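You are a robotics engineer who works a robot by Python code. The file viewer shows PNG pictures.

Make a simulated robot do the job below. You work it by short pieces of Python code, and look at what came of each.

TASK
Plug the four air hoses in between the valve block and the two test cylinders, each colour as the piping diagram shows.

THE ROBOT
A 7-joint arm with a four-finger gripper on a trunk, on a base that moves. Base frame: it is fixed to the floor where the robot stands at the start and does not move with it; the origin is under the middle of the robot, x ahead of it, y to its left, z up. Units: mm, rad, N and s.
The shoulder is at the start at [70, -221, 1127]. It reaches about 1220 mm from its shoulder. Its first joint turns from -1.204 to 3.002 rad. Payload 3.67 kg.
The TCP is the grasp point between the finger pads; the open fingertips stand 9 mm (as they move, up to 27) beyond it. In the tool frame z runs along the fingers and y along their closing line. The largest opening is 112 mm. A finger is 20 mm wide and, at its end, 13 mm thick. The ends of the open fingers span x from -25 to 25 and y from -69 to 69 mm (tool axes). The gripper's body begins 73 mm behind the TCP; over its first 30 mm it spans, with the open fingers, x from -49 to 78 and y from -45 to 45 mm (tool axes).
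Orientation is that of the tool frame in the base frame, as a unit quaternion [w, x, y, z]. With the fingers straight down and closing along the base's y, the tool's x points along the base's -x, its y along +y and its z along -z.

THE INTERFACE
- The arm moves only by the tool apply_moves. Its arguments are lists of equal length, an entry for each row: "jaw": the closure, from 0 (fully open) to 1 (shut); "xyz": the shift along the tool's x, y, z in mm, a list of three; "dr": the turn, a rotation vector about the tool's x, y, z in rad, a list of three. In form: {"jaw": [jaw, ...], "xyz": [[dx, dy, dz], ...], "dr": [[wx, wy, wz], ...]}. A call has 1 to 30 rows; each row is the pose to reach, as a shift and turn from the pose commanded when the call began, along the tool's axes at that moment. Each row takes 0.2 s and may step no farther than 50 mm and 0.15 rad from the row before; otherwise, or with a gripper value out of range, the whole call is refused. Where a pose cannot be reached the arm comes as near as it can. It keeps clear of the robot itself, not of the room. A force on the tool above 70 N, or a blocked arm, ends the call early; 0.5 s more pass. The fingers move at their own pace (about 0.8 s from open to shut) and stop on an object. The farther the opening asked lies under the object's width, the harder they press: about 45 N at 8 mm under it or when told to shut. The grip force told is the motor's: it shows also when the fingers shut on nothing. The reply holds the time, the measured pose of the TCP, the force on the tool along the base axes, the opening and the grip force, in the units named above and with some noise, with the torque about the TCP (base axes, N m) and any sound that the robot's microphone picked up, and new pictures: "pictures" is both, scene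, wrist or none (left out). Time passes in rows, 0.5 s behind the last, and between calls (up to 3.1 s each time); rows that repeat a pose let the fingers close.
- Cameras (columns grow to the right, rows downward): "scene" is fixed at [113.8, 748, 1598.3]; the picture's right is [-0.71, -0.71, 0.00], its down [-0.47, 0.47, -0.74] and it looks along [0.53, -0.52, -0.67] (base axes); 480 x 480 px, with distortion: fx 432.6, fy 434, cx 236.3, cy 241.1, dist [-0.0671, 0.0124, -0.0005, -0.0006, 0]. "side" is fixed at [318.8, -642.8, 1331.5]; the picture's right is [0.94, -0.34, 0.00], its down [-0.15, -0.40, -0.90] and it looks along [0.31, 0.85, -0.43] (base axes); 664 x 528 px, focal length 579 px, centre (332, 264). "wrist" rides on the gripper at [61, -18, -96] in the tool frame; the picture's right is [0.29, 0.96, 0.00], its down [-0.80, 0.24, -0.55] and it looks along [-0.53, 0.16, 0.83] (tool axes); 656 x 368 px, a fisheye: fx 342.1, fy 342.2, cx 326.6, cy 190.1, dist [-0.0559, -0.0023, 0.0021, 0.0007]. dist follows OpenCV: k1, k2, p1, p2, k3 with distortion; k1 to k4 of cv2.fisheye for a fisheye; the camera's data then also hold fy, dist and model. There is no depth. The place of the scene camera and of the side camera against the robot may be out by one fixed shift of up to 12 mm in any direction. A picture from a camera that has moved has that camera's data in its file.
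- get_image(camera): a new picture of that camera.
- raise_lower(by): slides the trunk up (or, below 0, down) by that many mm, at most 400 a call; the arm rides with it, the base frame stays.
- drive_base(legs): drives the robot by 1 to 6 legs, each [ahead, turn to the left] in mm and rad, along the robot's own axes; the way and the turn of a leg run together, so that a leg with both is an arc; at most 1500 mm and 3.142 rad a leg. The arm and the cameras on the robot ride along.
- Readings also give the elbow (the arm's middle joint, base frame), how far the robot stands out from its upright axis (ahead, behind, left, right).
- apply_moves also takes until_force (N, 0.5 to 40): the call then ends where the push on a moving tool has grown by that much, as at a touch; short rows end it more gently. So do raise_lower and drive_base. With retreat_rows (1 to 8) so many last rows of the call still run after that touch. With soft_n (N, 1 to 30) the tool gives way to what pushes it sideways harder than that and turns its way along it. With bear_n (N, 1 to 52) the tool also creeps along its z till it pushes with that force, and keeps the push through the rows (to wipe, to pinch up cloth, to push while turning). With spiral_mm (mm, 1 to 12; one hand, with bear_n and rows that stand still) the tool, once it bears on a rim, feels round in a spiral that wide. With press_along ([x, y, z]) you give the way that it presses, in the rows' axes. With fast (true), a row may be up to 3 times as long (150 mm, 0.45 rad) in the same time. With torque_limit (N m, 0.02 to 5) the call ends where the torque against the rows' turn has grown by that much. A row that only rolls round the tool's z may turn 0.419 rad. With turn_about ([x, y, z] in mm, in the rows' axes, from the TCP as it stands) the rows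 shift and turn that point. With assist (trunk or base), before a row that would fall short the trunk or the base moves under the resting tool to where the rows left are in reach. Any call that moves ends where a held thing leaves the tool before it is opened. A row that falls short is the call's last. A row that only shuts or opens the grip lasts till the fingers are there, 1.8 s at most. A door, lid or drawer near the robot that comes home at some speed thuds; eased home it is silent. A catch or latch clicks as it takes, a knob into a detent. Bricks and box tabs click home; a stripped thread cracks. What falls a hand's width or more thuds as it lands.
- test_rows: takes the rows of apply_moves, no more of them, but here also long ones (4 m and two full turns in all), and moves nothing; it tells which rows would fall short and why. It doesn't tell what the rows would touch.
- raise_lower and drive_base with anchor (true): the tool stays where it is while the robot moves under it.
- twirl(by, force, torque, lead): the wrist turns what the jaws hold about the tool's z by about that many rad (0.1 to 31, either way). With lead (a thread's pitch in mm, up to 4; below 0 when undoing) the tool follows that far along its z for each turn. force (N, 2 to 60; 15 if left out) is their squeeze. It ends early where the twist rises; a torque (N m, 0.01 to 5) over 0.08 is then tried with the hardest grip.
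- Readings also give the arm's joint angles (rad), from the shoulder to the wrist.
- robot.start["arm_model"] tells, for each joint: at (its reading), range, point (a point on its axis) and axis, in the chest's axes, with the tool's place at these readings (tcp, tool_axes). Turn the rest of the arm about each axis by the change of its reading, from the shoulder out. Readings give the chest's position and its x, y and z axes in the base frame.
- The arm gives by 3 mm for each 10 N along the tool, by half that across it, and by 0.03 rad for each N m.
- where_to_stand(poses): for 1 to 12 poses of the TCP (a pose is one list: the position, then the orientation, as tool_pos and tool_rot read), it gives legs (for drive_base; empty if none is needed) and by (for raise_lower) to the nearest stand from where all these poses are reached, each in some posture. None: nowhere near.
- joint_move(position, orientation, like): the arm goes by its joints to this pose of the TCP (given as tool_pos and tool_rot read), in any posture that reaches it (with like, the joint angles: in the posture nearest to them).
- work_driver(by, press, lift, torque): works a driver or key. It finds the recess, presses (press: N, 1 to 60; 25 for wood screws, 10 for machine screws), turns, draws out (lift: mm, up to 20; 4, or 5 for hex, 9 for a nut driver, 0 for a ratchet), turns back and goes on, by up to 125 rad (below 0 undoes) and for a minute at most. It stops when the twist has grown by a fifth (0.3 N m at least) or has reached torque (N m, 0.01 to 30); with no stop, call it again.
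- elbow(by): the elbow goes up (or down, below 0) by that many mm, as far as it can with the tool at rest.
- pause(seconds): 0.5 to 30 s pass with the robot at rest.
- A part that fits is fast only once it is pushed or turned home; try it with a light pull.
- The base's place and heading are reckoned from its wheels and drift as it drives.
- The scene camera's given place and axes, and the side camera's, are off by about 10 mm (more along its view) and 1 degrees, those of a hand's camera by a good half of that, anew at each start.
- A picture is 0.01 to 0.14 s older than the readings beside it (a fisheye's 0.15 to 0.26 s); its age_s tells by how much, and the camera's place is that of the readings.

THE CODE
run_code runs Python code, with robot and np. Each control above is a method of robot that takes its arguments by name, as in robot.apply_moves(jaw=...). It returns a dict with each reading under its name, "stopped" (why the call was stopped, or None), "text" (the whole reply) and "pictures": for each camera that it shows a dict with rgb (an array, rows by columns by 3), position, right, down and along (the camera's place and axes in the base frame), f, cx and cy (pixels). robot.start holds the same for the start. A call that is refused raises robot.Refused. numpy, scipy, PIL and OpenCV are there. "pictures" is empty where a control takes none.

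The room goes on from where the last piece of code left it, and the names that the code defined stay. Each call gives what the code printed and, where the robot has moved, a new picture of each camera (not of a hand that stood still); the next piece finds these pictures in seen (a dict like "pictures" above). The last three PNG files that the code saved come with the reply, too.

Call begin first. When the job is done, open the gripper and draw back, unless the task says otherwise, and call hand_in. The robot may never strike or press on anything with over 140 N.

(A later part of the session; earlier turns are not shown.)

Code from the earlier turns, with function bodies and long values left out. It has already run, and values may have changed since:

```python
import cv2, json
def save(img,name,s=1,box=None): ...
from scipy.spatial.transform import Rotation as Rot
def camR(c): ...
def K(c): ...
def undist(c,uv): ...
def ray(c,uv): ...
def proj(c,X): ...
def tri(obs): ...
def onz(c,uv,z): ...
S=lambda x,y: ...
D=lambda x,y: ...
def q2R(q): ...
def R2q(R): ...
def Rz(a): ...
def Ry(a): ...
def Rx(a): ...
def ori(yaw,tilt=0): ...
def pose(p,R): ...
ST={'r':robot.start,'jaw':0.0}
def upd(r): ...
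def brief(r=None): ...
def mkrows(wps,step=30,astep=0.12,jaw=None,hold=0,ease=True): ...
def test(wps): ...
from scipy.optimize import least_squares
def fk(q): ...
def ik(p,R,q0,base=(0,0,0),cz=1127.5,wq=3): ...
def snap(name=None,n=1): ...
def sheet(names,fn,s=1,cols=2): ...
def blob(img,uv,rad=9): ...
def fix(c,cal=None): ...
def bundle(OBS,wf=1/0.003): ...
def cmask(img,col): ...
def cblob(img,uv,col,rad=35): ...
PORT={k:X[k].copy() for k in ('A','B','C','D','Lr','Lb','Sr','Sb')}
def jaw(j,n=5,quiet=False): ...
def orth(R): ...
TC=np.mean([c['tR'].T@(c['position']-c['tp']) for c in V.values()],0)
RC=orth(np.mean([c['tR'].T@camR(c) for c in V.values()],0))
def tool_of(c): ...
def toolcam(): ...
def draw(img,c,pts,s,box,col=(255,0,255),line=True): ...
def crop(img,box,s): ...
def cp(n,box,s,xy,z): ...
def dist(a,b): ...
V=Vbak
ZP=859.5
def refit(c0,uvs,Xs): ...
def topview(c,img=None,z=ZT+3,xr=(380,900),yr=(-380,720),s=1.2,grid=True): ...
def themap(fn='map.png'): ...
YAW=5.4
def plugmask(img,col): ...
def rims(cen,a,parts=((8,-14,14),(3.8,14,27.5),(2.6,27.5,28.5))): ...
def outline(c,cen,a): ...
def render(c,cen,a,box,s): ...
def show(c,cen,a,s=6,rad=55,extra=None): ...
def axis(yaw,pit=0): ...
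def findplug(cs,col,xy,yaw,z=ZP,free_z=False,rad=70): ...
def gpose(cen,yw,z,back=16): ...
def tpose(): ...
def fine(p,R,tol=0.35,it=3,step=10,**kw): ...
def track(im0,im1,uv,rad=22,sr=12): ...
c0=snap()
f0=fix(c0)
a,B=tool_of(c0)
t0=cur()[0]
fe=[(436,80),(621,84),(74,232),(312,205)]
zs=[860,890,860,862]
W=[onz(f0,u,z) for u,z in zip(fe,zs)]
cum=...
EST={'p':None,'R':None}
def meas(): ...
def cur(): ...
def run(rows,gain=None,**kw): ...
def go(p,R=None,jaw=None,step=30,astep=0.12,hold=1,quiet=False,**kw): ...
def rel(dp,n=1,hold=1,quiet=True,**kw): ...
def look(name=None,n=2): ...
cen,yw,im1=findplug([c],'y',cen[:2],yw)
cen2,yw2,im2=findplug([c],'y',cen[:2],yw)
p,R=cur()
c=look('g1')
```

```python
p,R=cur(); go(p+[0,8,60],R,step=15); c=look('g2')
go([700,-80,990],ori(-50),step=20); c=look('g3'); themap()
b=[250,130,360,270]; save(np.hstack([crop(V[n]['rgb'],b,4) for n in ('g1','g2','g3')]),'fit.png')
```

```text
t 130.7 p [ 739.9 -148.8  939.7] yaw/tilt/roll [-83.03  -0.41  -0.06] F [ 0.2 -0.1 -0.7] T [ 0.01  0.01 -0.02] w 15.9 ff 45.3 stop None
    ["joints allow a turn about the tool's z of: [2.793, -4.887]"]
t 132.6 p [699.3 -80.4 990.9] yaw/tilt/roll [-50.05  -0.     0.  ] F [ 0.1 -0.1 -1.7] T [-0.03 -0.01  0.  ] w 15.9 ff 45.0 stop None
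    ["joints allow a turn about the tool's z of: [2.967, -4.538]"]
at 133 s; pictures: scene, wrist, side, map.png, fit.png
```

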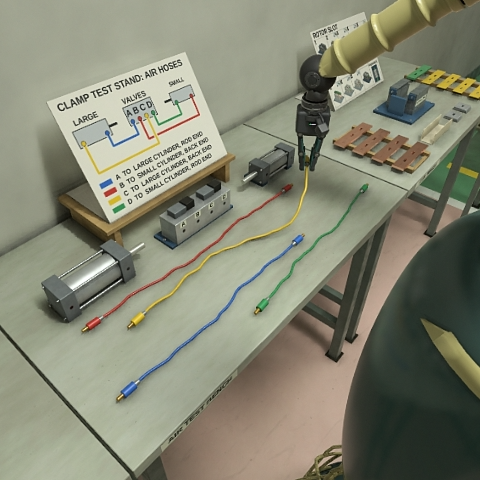

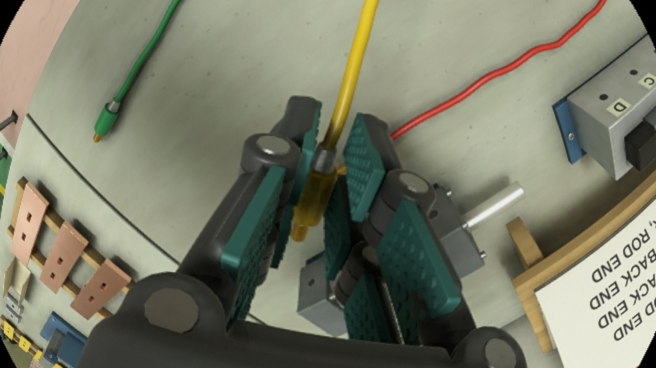

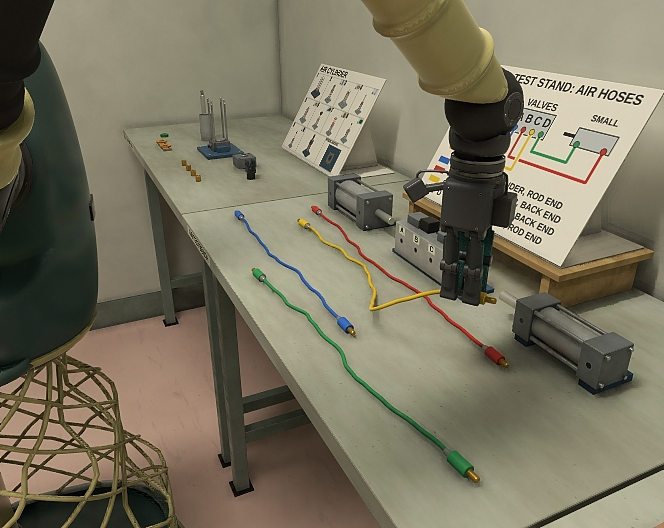

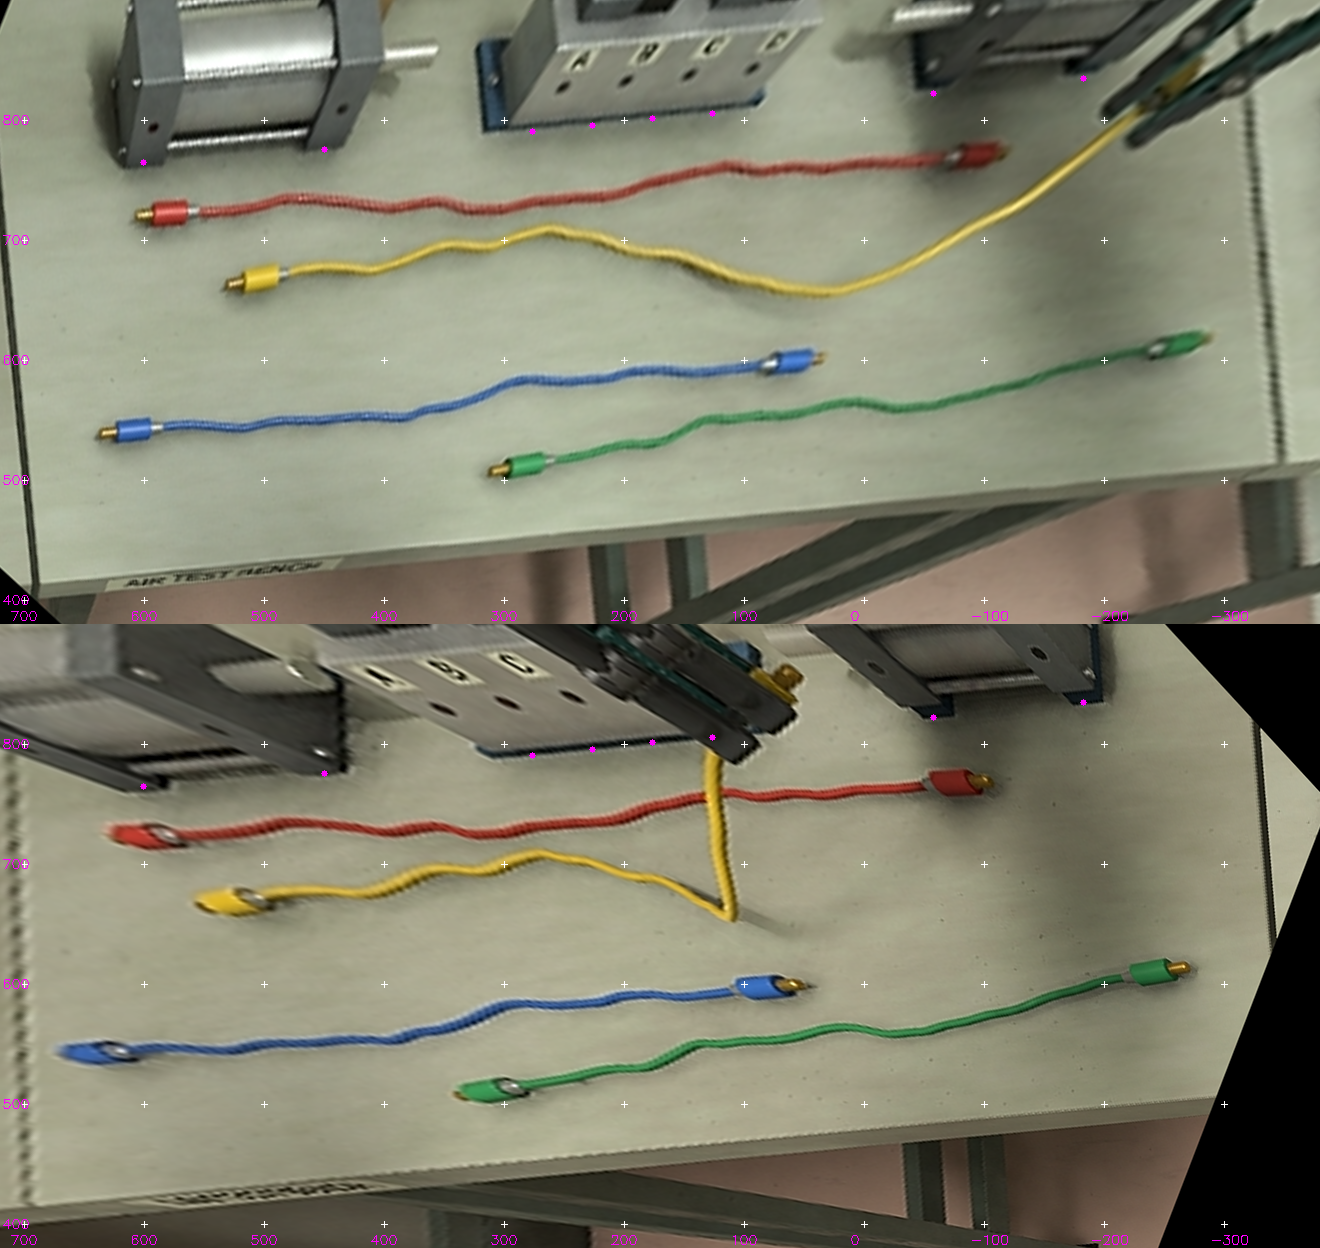

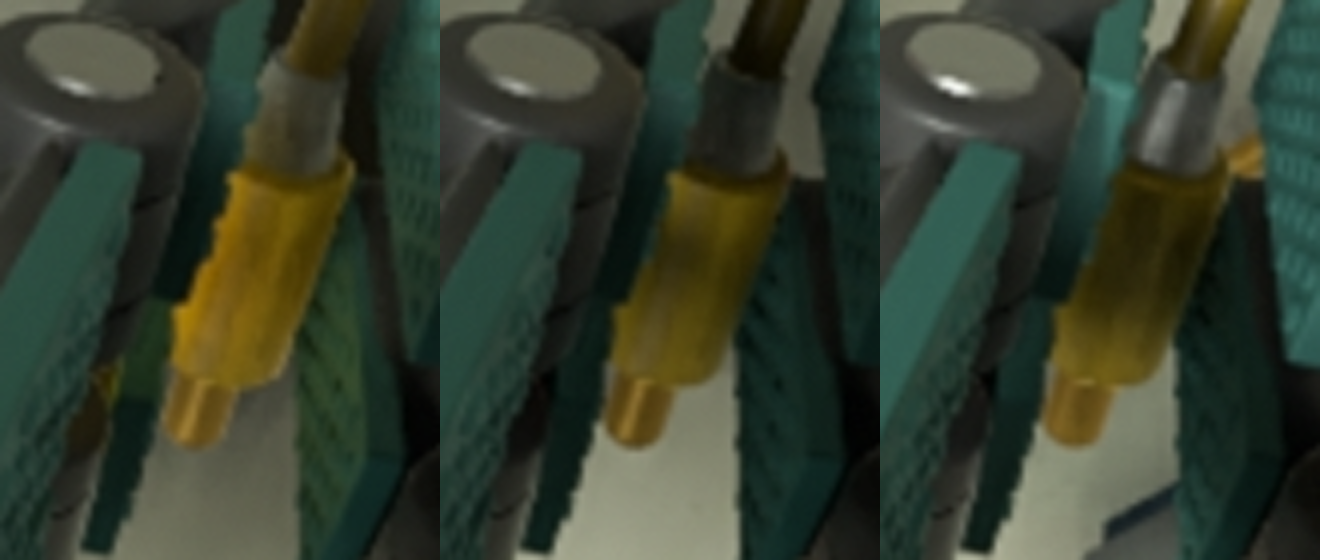

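```python
go([720,0,985],ori(-65),step=20,quiet=True)
go([735,90,975],ori(-65),step=20); c=look('g4'); themap()
```

```text
t 136.2 p [734.   89.3 975.2] yaw/tilt/roll [-65.09   0.03   0.16] F [-0.2  0.7 -0.6] T [ 0.    0.02 -0.02] w 15.9 ff 45.3 stop None
    ["joints allow a turn about the tool's z of: [2.269, -5.061]"]
at 137 s; pictures: scene, wrist, side, map.png
```

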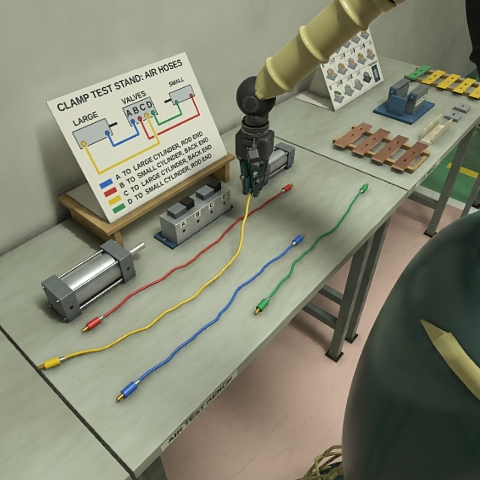

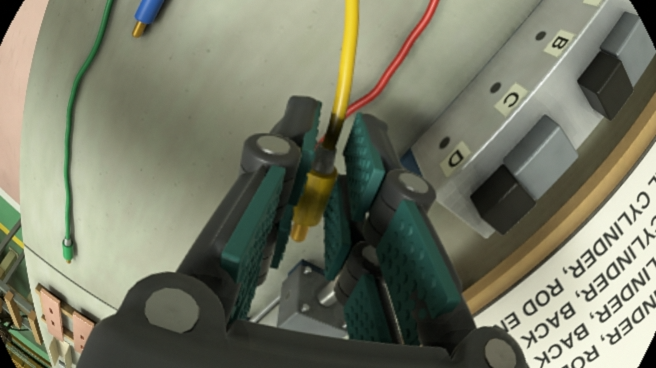

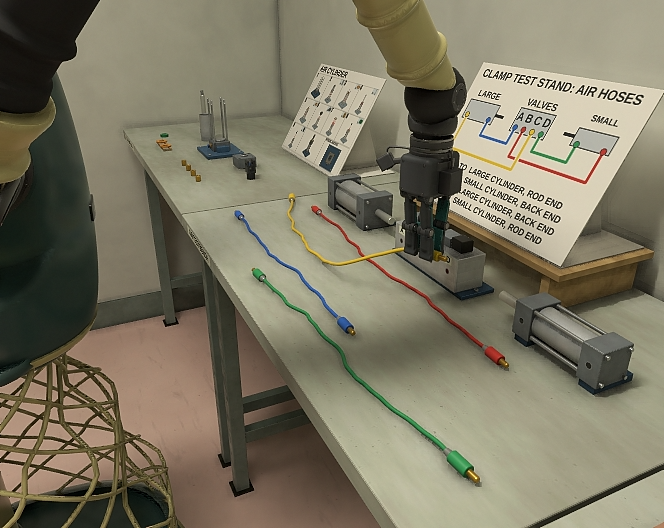

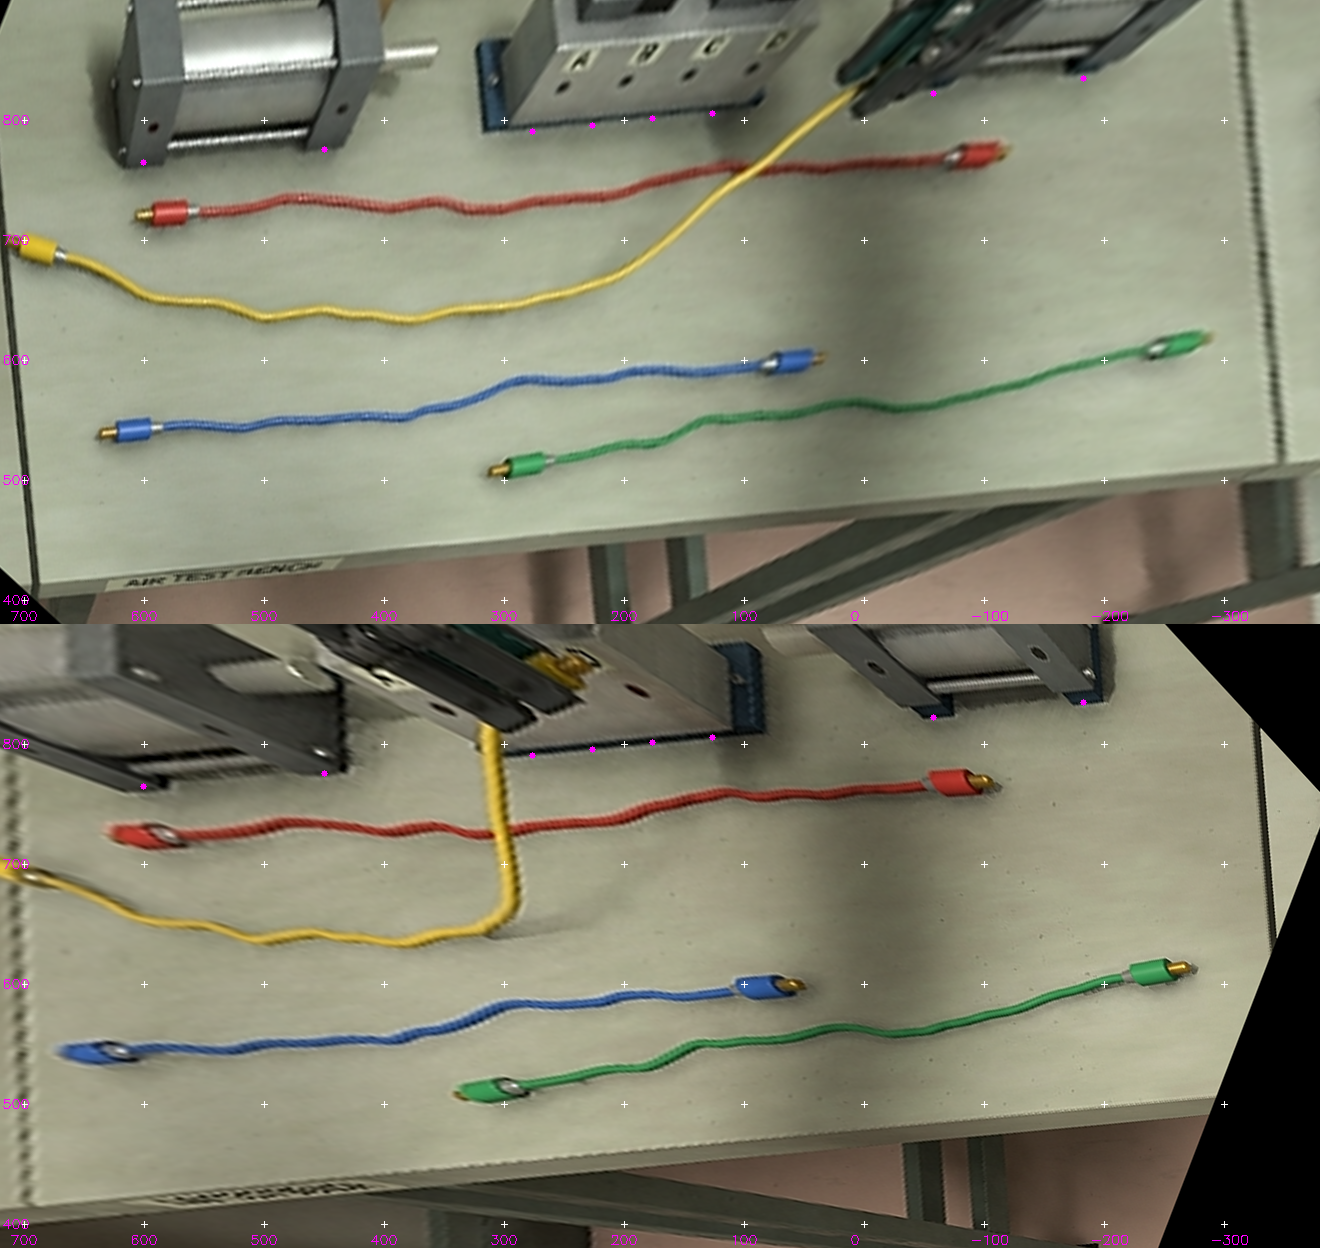

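```python
N=axis(YAW); L=axis(YAW+90); UP=np.array([0,0,1.]); RI=ori(YAW)
TIP=np.array([-43.6,-0.3,20.3])
def tcp_for(port,gap,R=RI): return port-N*gap-R@TIP
go([748,105,940],ori(-15),step=15,quiet=True)
go(tcp_for(PORT['C'],12),RI,step=12); c=look('i0'); themap()
def inhand_img(c,port=None,s=6,box=(250,150,360,300)):
    box=np.array(box); f=fix(c); p,R=tool_of(c); im=crop(c['rgb'],box,s); a=R@np.array([-1.,0,0]); cen=p+R@TIP-a*28.5
    for h in outline(f,cen,a): cv2.polylines(im,[np.round(((h.reshape(-1,2)-box[:2]+.5)*s-.5)*16).astype(np.int32)],True,(255,0,255),1,cv2.LINE_AA,4)
    t=np.linspace(0,2*np.pi,33)
    if port is not None: draw(im,f,port+4*np.outer(np.cos(t),L)+4*np.outer(np.sin(t),UP),s,box,(0,255,255))
    return im
save(np.hstack([inhand_img(c,PORT['C']),crop(c['rgb'],(250,150,360,300),6)]),'fit.png')
```

```text
t 140.5 p [745.7 171.1 909.8] yaw/tilt/roll [ 5.27 -0.23  0.01] F [ 0.4 -0.6 -0.1] T [-0.04  0.01 -0.01] w 15.9 ff 44.4 stop None
    ["joints allow a turn about the tool's z of: [3.316, -4.014]"]
at 141 s; pictures: scene, wrist, side, map.png, fit.png
```

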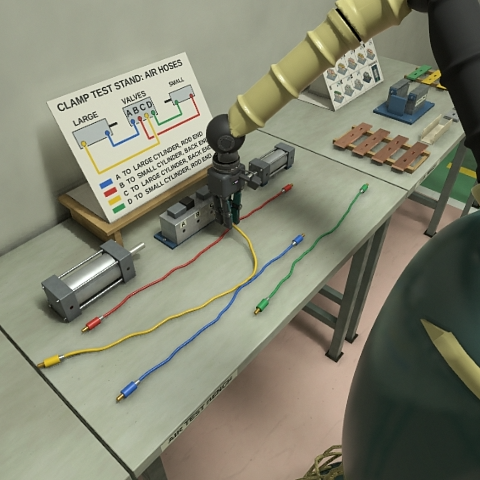

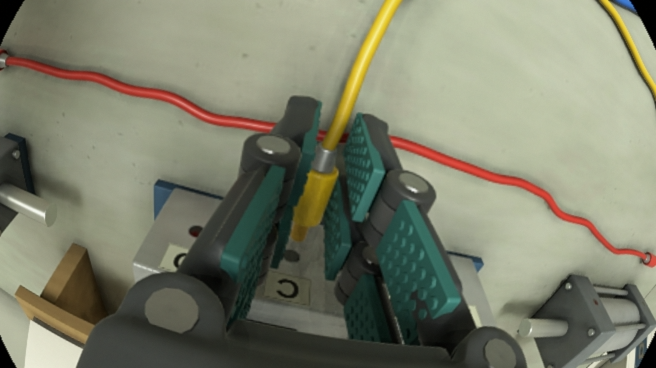

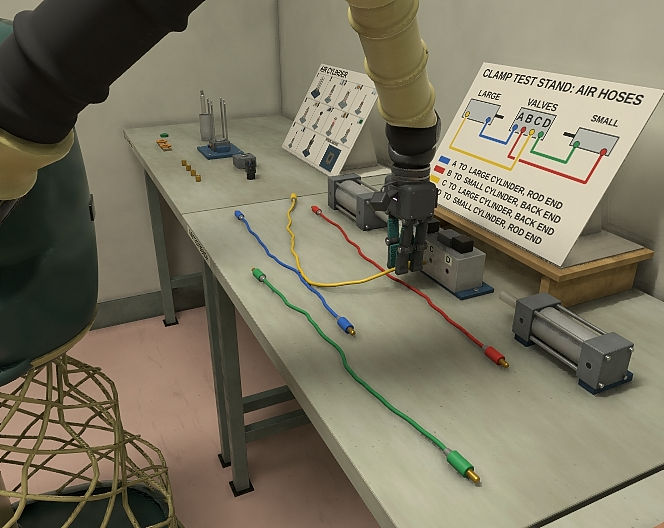

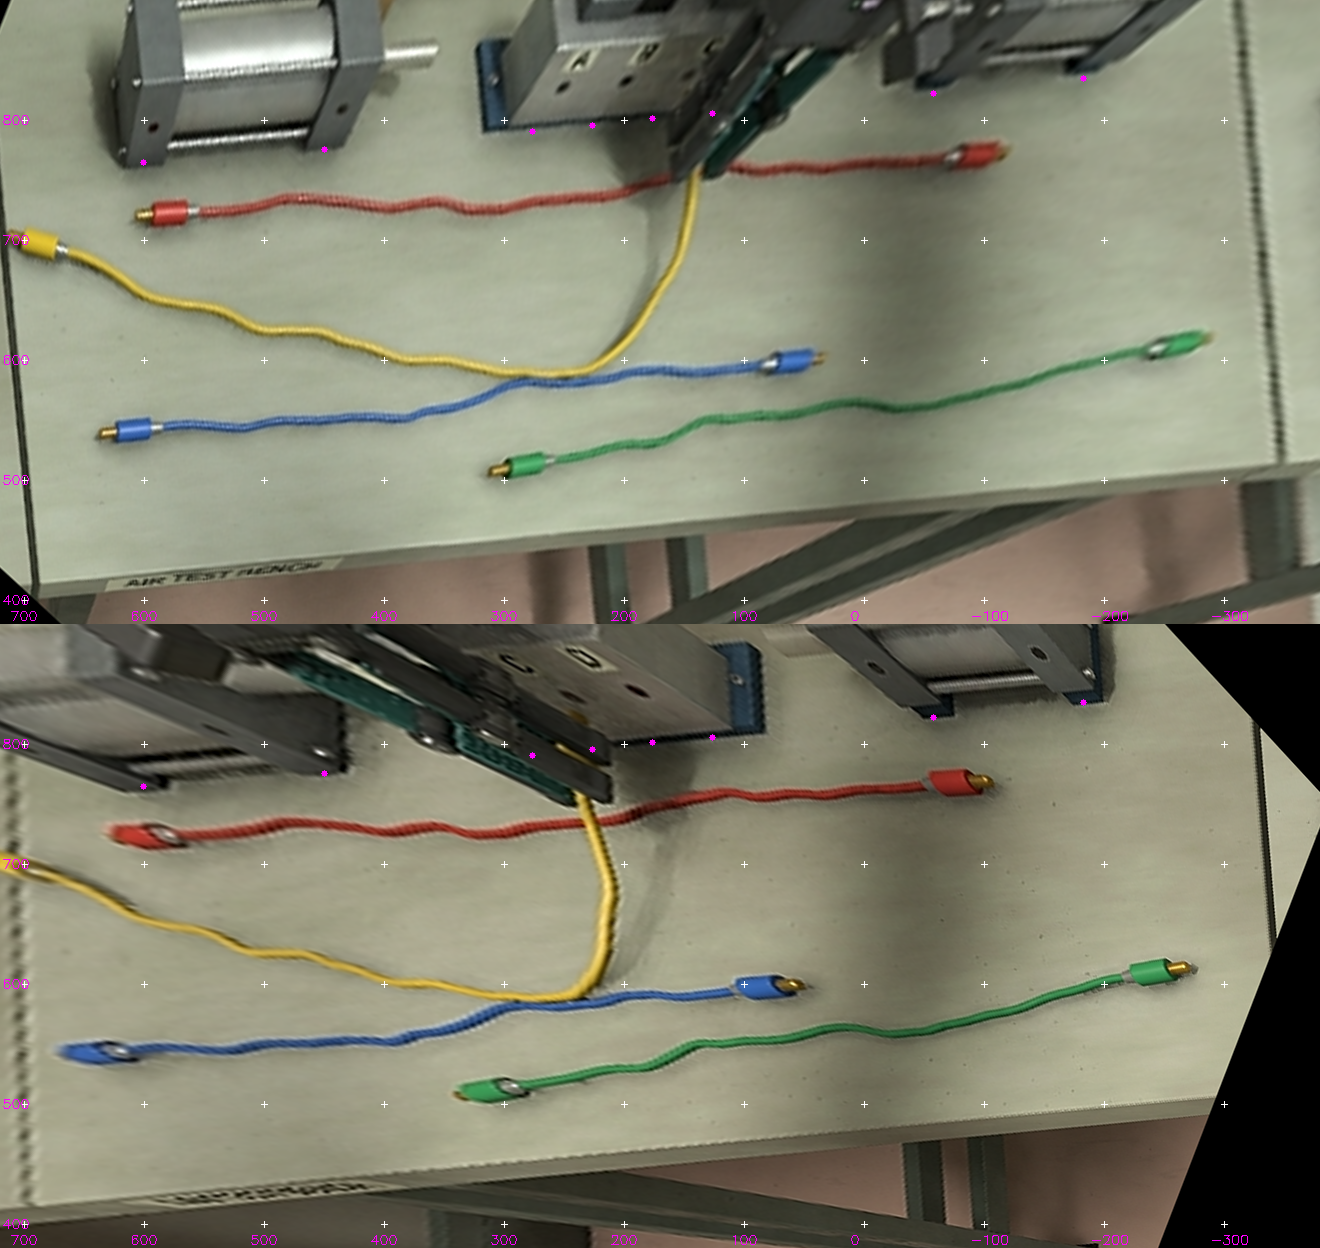

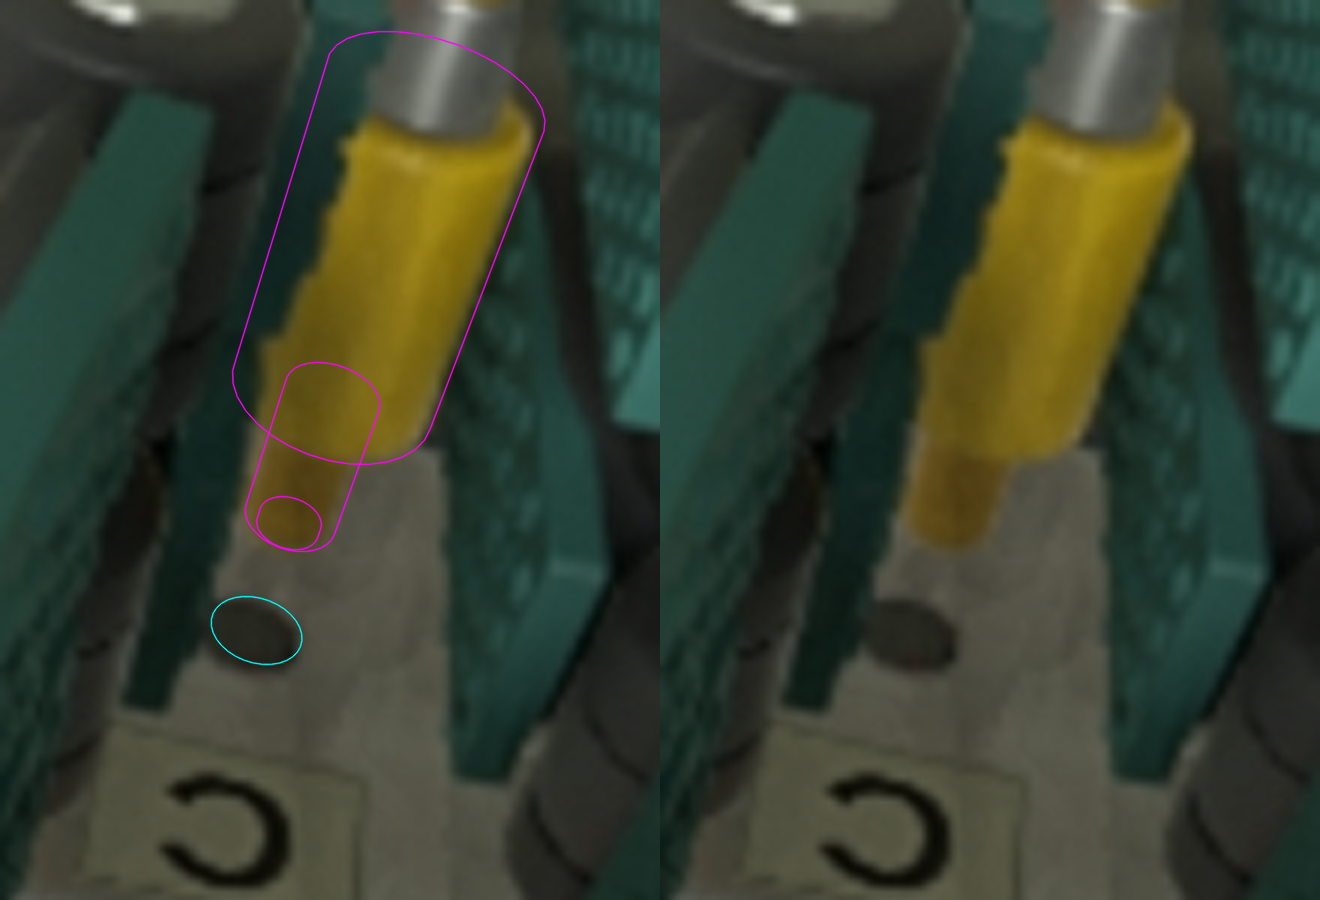

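```python
def mf(r):
    for l in r['text'].split('\n'):
        if l.startswith('mean force'): return np.array(eval(l.split(':')[1]))
    return np.array(r['contact_force'])
def extra(r): return [l for l in r['text'].split('\n') if l.split(':')[0] not in ('time','tool_pos','tool_rot','contact_force','ft_torque','gripper_width','finger_force','joint angles','elbow','trunk travel left (down, up)','robot x, y, heading','stands out','chest position','chest axes','mean force',"joints allow a turn about the tool's z of")]
def NL(v): return np.array([v@N,v@L,v[2]])
def logp(r,port):
    p,R=cur(); F=NL(mf(r)); print('cmd',NL(p+R@TIP-port),'meas',NL(ST['meas']+R@TIP-port),'F',F,'w',r['gripper_width'],extra(r)); return F
TIP=np.array([-43.6,-0.6,20.3]); port=PORT['C']+[0,-0.2,0.3]
r=go(tcp_for(port,3),RI,step=3,quiet=True,gain=0); logp(r,port)
for i in range(12):
    r=rel(N*1.5,hold=3,gain=0); F=logp(r,port)
    if np.linalg.norm(F)>8 or r['stopped']: break
c=look('i1'); save(np.hstack([inhand_img(c,PORT['C']),crop(c['rgb'],(250,150,360,300),6)]),'fit.png')
```

```text
cmd [-3.  0.  0.] meas [-3.41  0.41 -0.22] F [-0.81 -0.02 -0.3 ] w 15.9 []
cmd [-1.5  0.   0. ] meas [-1.8  -0.83  1.04] F [ 0.38 -0.23 -0.48] w 15.9 []
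cmd [-0.  0.  0.] meas [-0.42  0.33 -0.4 ] F [-0.87 -0.6  -0.01] w 15.9 []
cmd [ 1.5 -0.   0. ] meas [-0.17 -0.59  0.25] F [-4.27 -1.69  1.95] w 15.9 []
cmd [ 3. -0.  0.] meas [ 2.33 -1.49  0.79] F [-2.79 -2.38  2.55] w 15.9 []
cmd [ 4.5 -0.   0. ] meas [ 3.21 -1.38  0.95] F [-3.96 -3.38  3.18] w 15.9 []
cmd [ 6. -0.  0.] meas [ 5.24 -0.47  1.81] F [-3.56 -1.84  3.3 ] w 15.9 []
cmd [ 7.5 -0.   0. ] meas [7.47 0.26 1.59] F [-4.73 -3.21  4.01] w 15.9 []
cmd [ 9. -0.  0.] meas [ 6.88 -0.41  1.41] F [-6.69 -2.5   3.26] w 15.9 []
cmd [10.5 -0.   0. ] meas [ 7.7  -0.3   2.03] F [-9.12 -3.49  3.68] w 15.9 []
at 151 s; pictures: scene, wrist, side, fit.png
```

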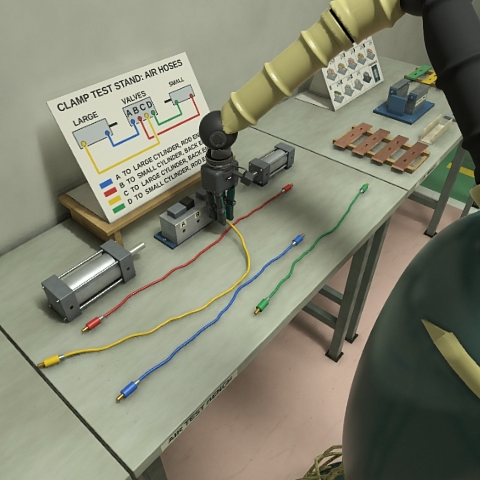

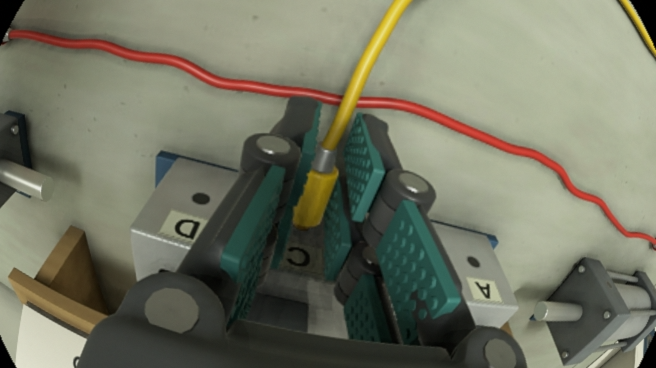

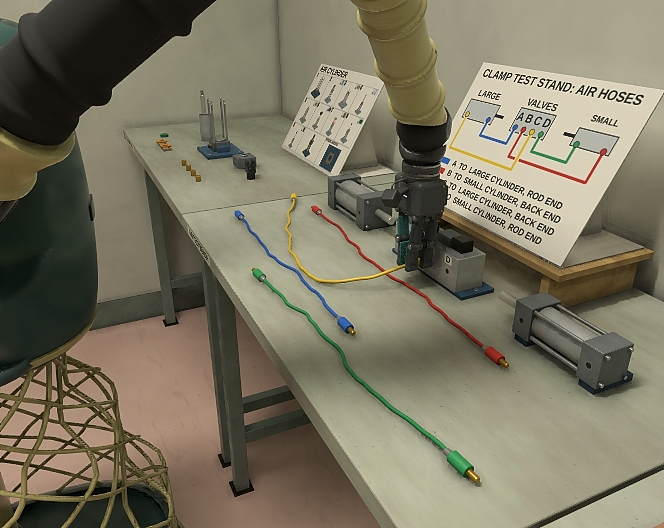

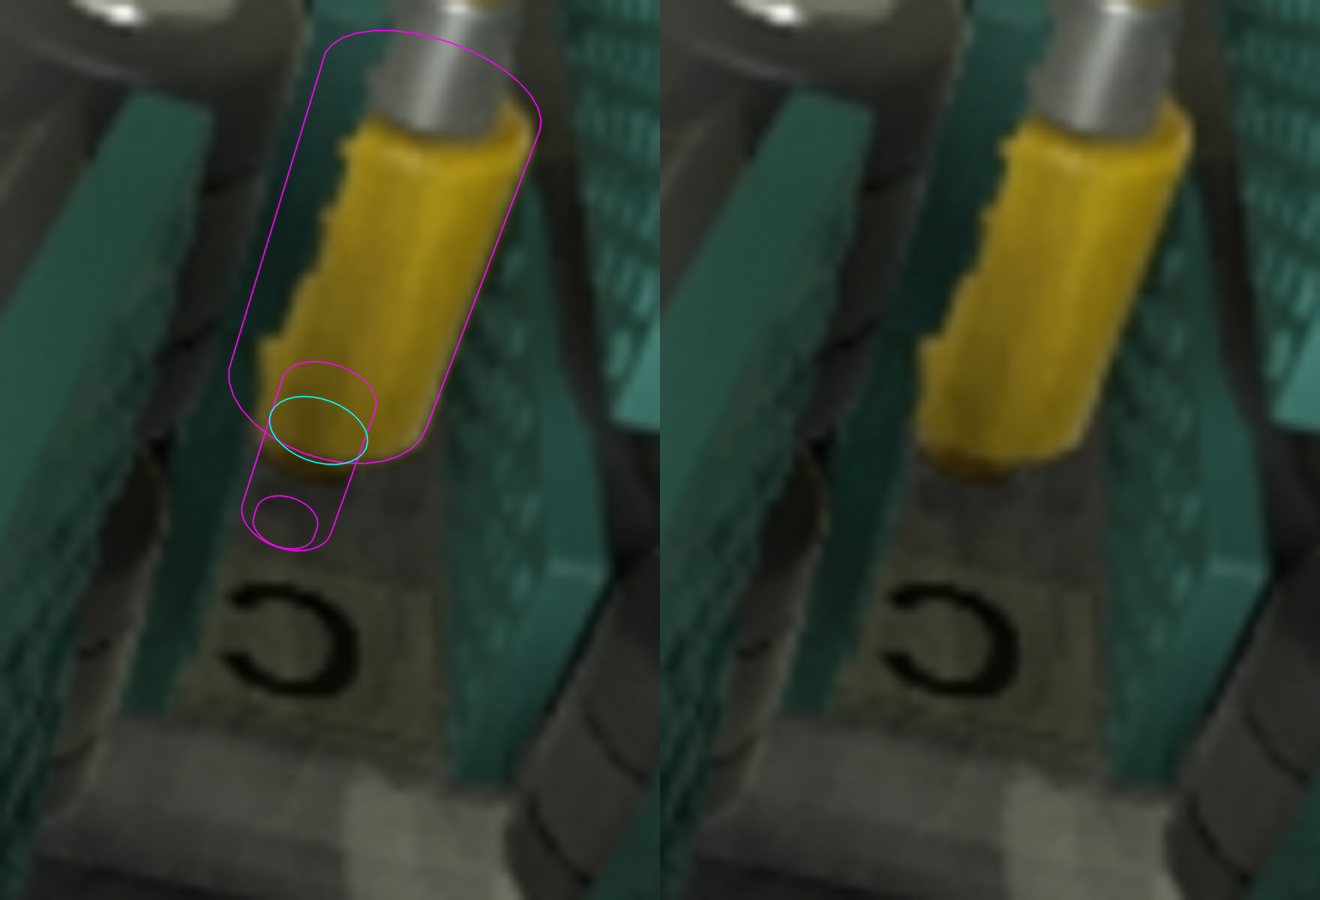

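```python
r=rel(-0.6*L+1.2*UP,hold=3,gain=0); logp(r,port)
for i in range(10):
    r=rel(N*1.5,hold=3,gain=0); F=logp(r,port)
    if np.linalg.norm(F)>26 or r['stopped'] or extra(r): break
c=look('i2'); save(np.hstack([inhand_img(c,PORT['C']),crop(c['rgb'],(250,150,360,300),6)]),'fit.png')
```

```text
cmd [10.5 -0.6  1.2] meas [ 7.81 -0.79  2.49] F [-8.09 -2.22  1.58] w 15.9 []
cmd [12.  -0.6  1.2] meas [ 8.85 -1.21  1.37] F [-10.81  -1.21   1.83] w 15.9 []
cmd [13.5 -0.6  1.2] meas [ 9.11 -0.8   1.5 ] F [-12.93  -2.23   2.26] w 15.9 []
cmd [15.  -0.6  1.2] meas [11.41  0.48  1.97] F [-10.1   -3.32   2.12] w 15.9 ['heard: snap']
at 155 s; pictures: scene, wrist, side, fit.png
```

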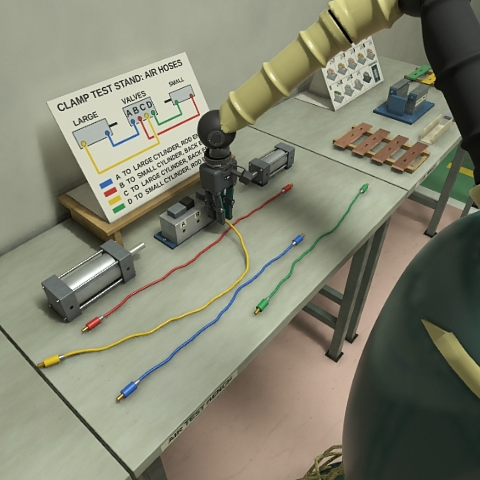

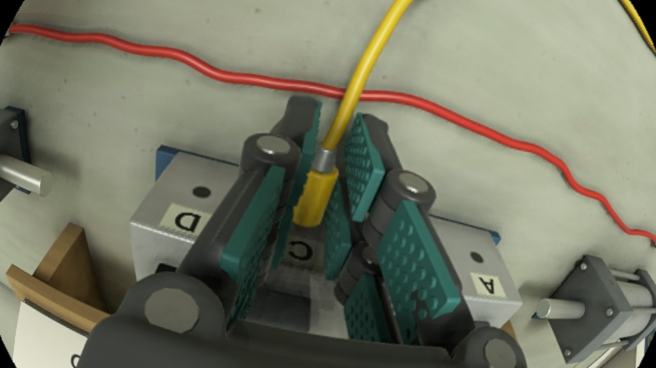

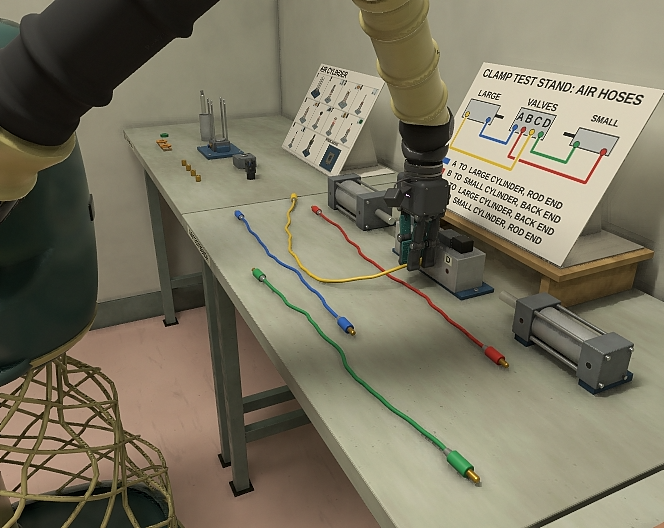

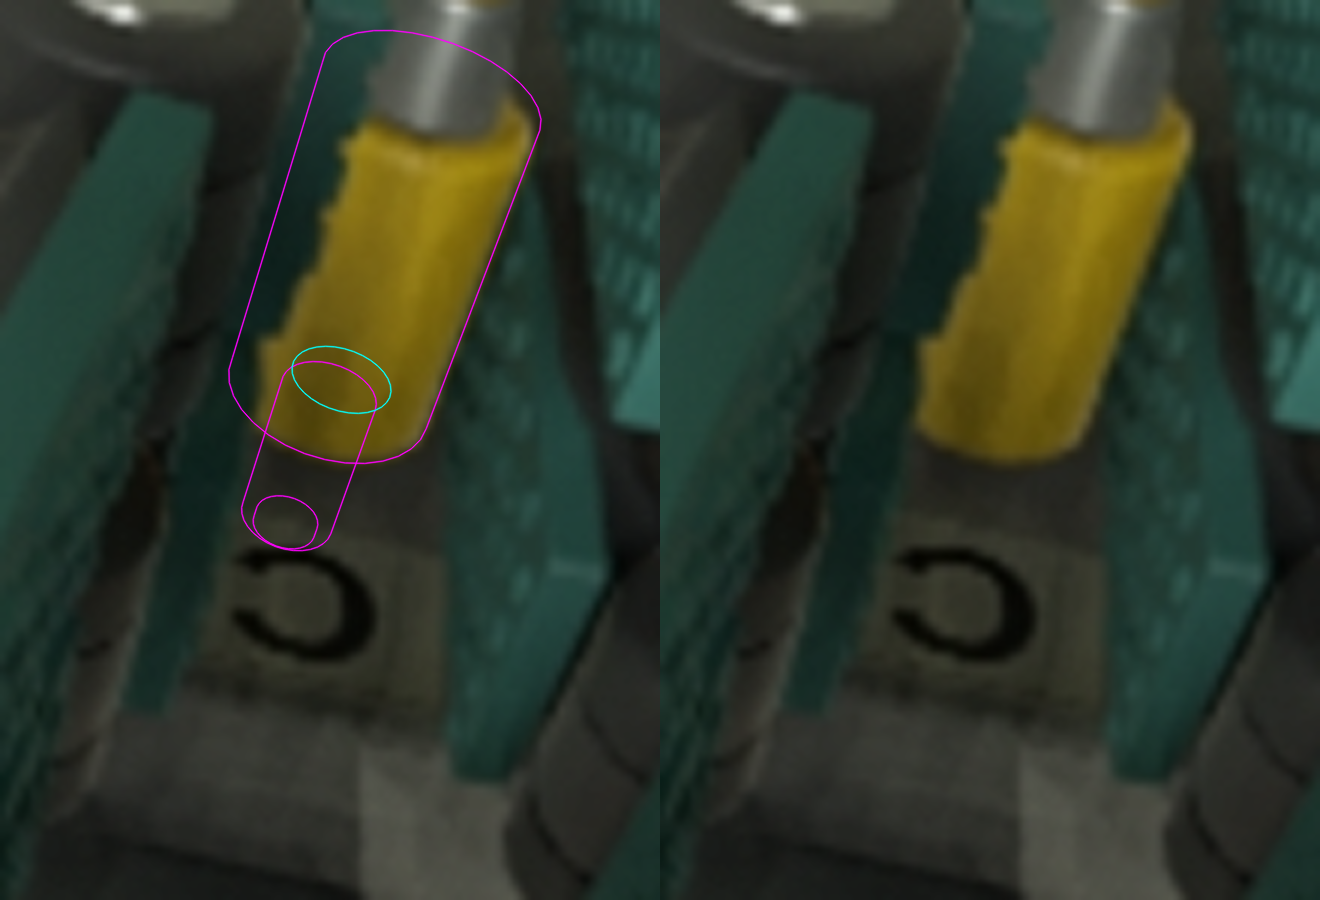

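```python
for i in range(3):
    r=rel(N*1.2,hold=3,gain=0); F=logp(r,port)
    if np.linalg.norm(F)>18: break
for i in range(10):
    r=rel(-N*1.2,hold=3,gain=0); F=logp(r,port)
    if F[0]>5: break
c=look('i3'); save(np.hstack([crop(V[n]['rgb'],(250,150,360,300),5) for n in ('i2','i3')]),'fit.png')
```

```text
cmd [16.2 -0.6  1.2] meas [13.2  -0.12  1.33] F [-9.87 -3.16  2.13] w 15.9 []
cmd [17.4 -0.6  1.2] meas [13.48 -0.12  1.34] F [-12.67  -3.05   2.61] w 15.9 []
cmd [18.6 -0.6  1.2] meas [13.12 -0.76  1.24] F [-15.25  -1.61   2.24] w 15.9 []
cmd [17.4 -0.6  1.2] meas [13.1  -0.74  1.19] F [-13.44  -2.86   2.1 ] w 15.9 []
cmd [16.2 -0.6  1.2] meas [13.64 -0.21  1.22] F [-7.69 -2.39  1.28] w 15.9 []
cmd [15.  -0.6  1.2] meas [13.58 -0.29  1.23] F [-6.85 -2.03  1.56] w 15.9 []
cmd [13.8 -0.6  1.2] meas [13.37 -0.23  1.06] F [-2.5  -2.17  1.27] w 15.9 []
cmd [12.6 -0.6  1.2] meas [13.15 -0.52  1.18] F [ 1.08 -2.58  1.06] w 15.9 []
cmd [11.4 -0.6  1.2] meas [12.   -0.29  1.15] F [ 4.46 -2.53  0.57] w 15.9 []
cmd [10.2 -0.6  1.2] meas [13.28 -0.73  0.65] F [ 6.68 -1.48  0.06] w 15.9 []
at 164 s; pictures: scene, wrist, side, fit.png
```

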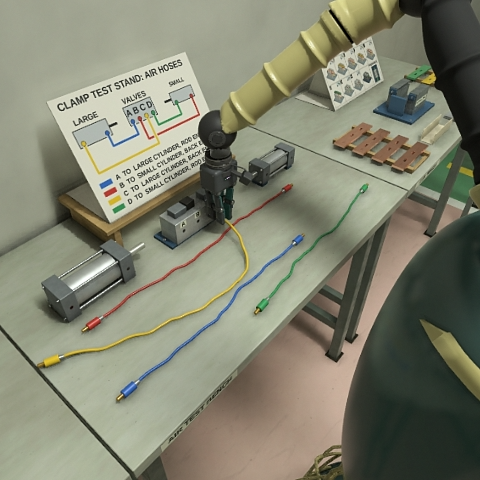

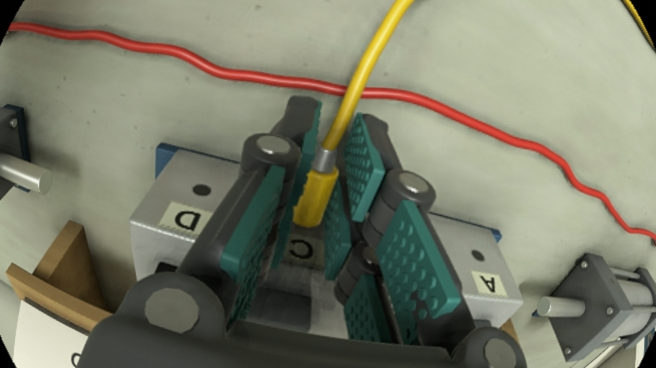

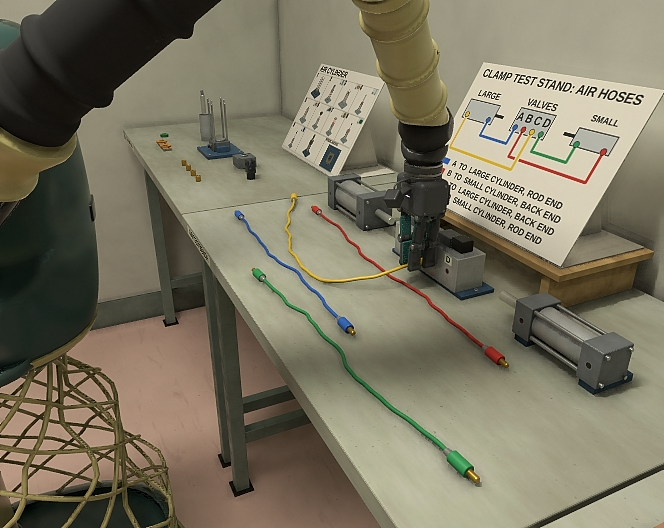

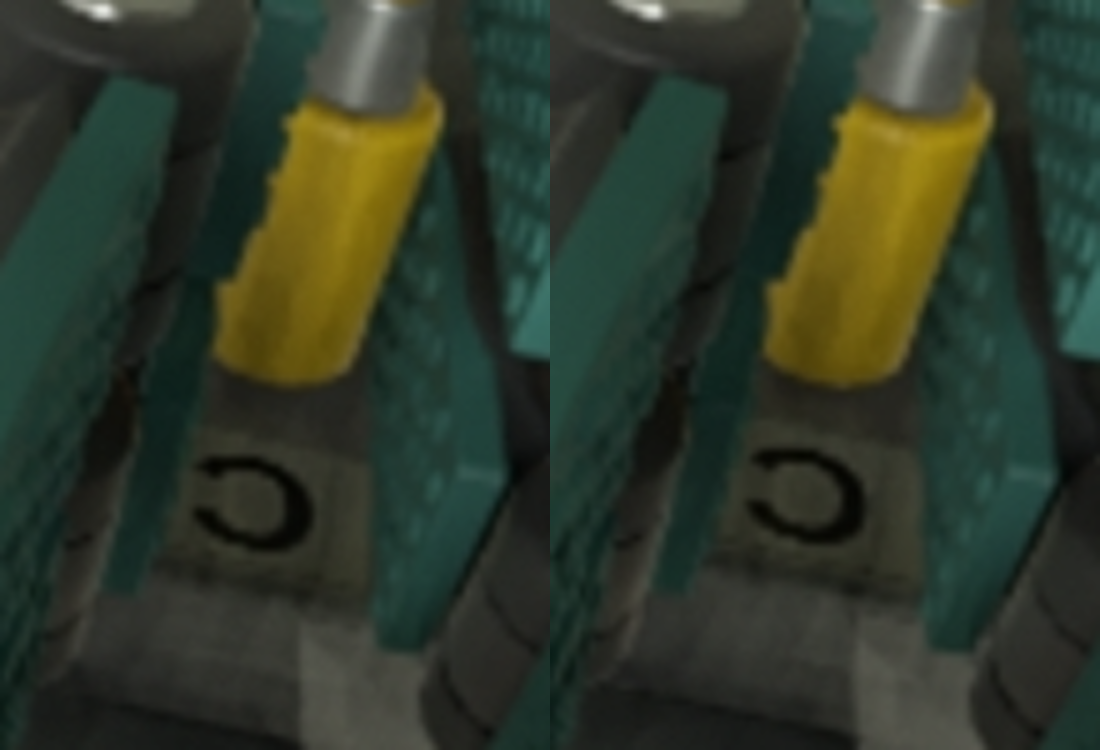

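```python
r=rel(N*2.8-0.5*L,hold=3,gain=0); logp(r,port)
jaw(0.76,5); rel(UP*70,n=5); c=look('a1'); brief()
def approach(col,xy,yw,zh=960,jw=0.75):
    ST['jaw']=jw
    cen=np.array([xy[0],xy[1],ZP]); p=cur()[0]
    go(gpose(cen,yw,max(zh,p[2])),ori(yw),quiet=True); go(gpose(cen,yw,920),ori(yw),quiet=True); c=look('h')
    cen,yw,im=findplug([c],col,cen[:2],yw); save(im,'fit.png'); return cen,yw
save(crop(c['rgb'],(200,100,450,300),4),'a.png')
cen,yw=approach('r',(762,-83),-84,980)
```

```text
cmd [13.  -1.1  1.2] meas [12.81 -0.37  1.36] F [-0.29  0.06  1.3 ] w 15.9 []
t 166.6 p [771.3 172.7 911.7] yaw/tilt/roll [ 5.73 -0.11  0.01] F [-0.8 -0.5 -0.7] T [ 0.01 -0.02 -0.03] w 26.4 ff 0.1 stop None
    ['mean force: [0.04, 0.32, 0.33]', "joints allow a turn about the tool's z of: [3.316, -3.84]"]
t 168.7 p [769.7 174.3 981.3] yaw/tilt/roll [ 5.73 -0.11  0.01] F [ 0.1 -0.1  0.1] T [-0.01  0.   -0.04] w 26.4 ff 0.0 stop None
    ['mean force: [-0.28, 0.14, -0.17]']
plug r [763.12 -82.47 859.5 ] yaw -86.0 score 0.76
at 174 s; pictures: scene, wrist, side, a.png, fit.png
```

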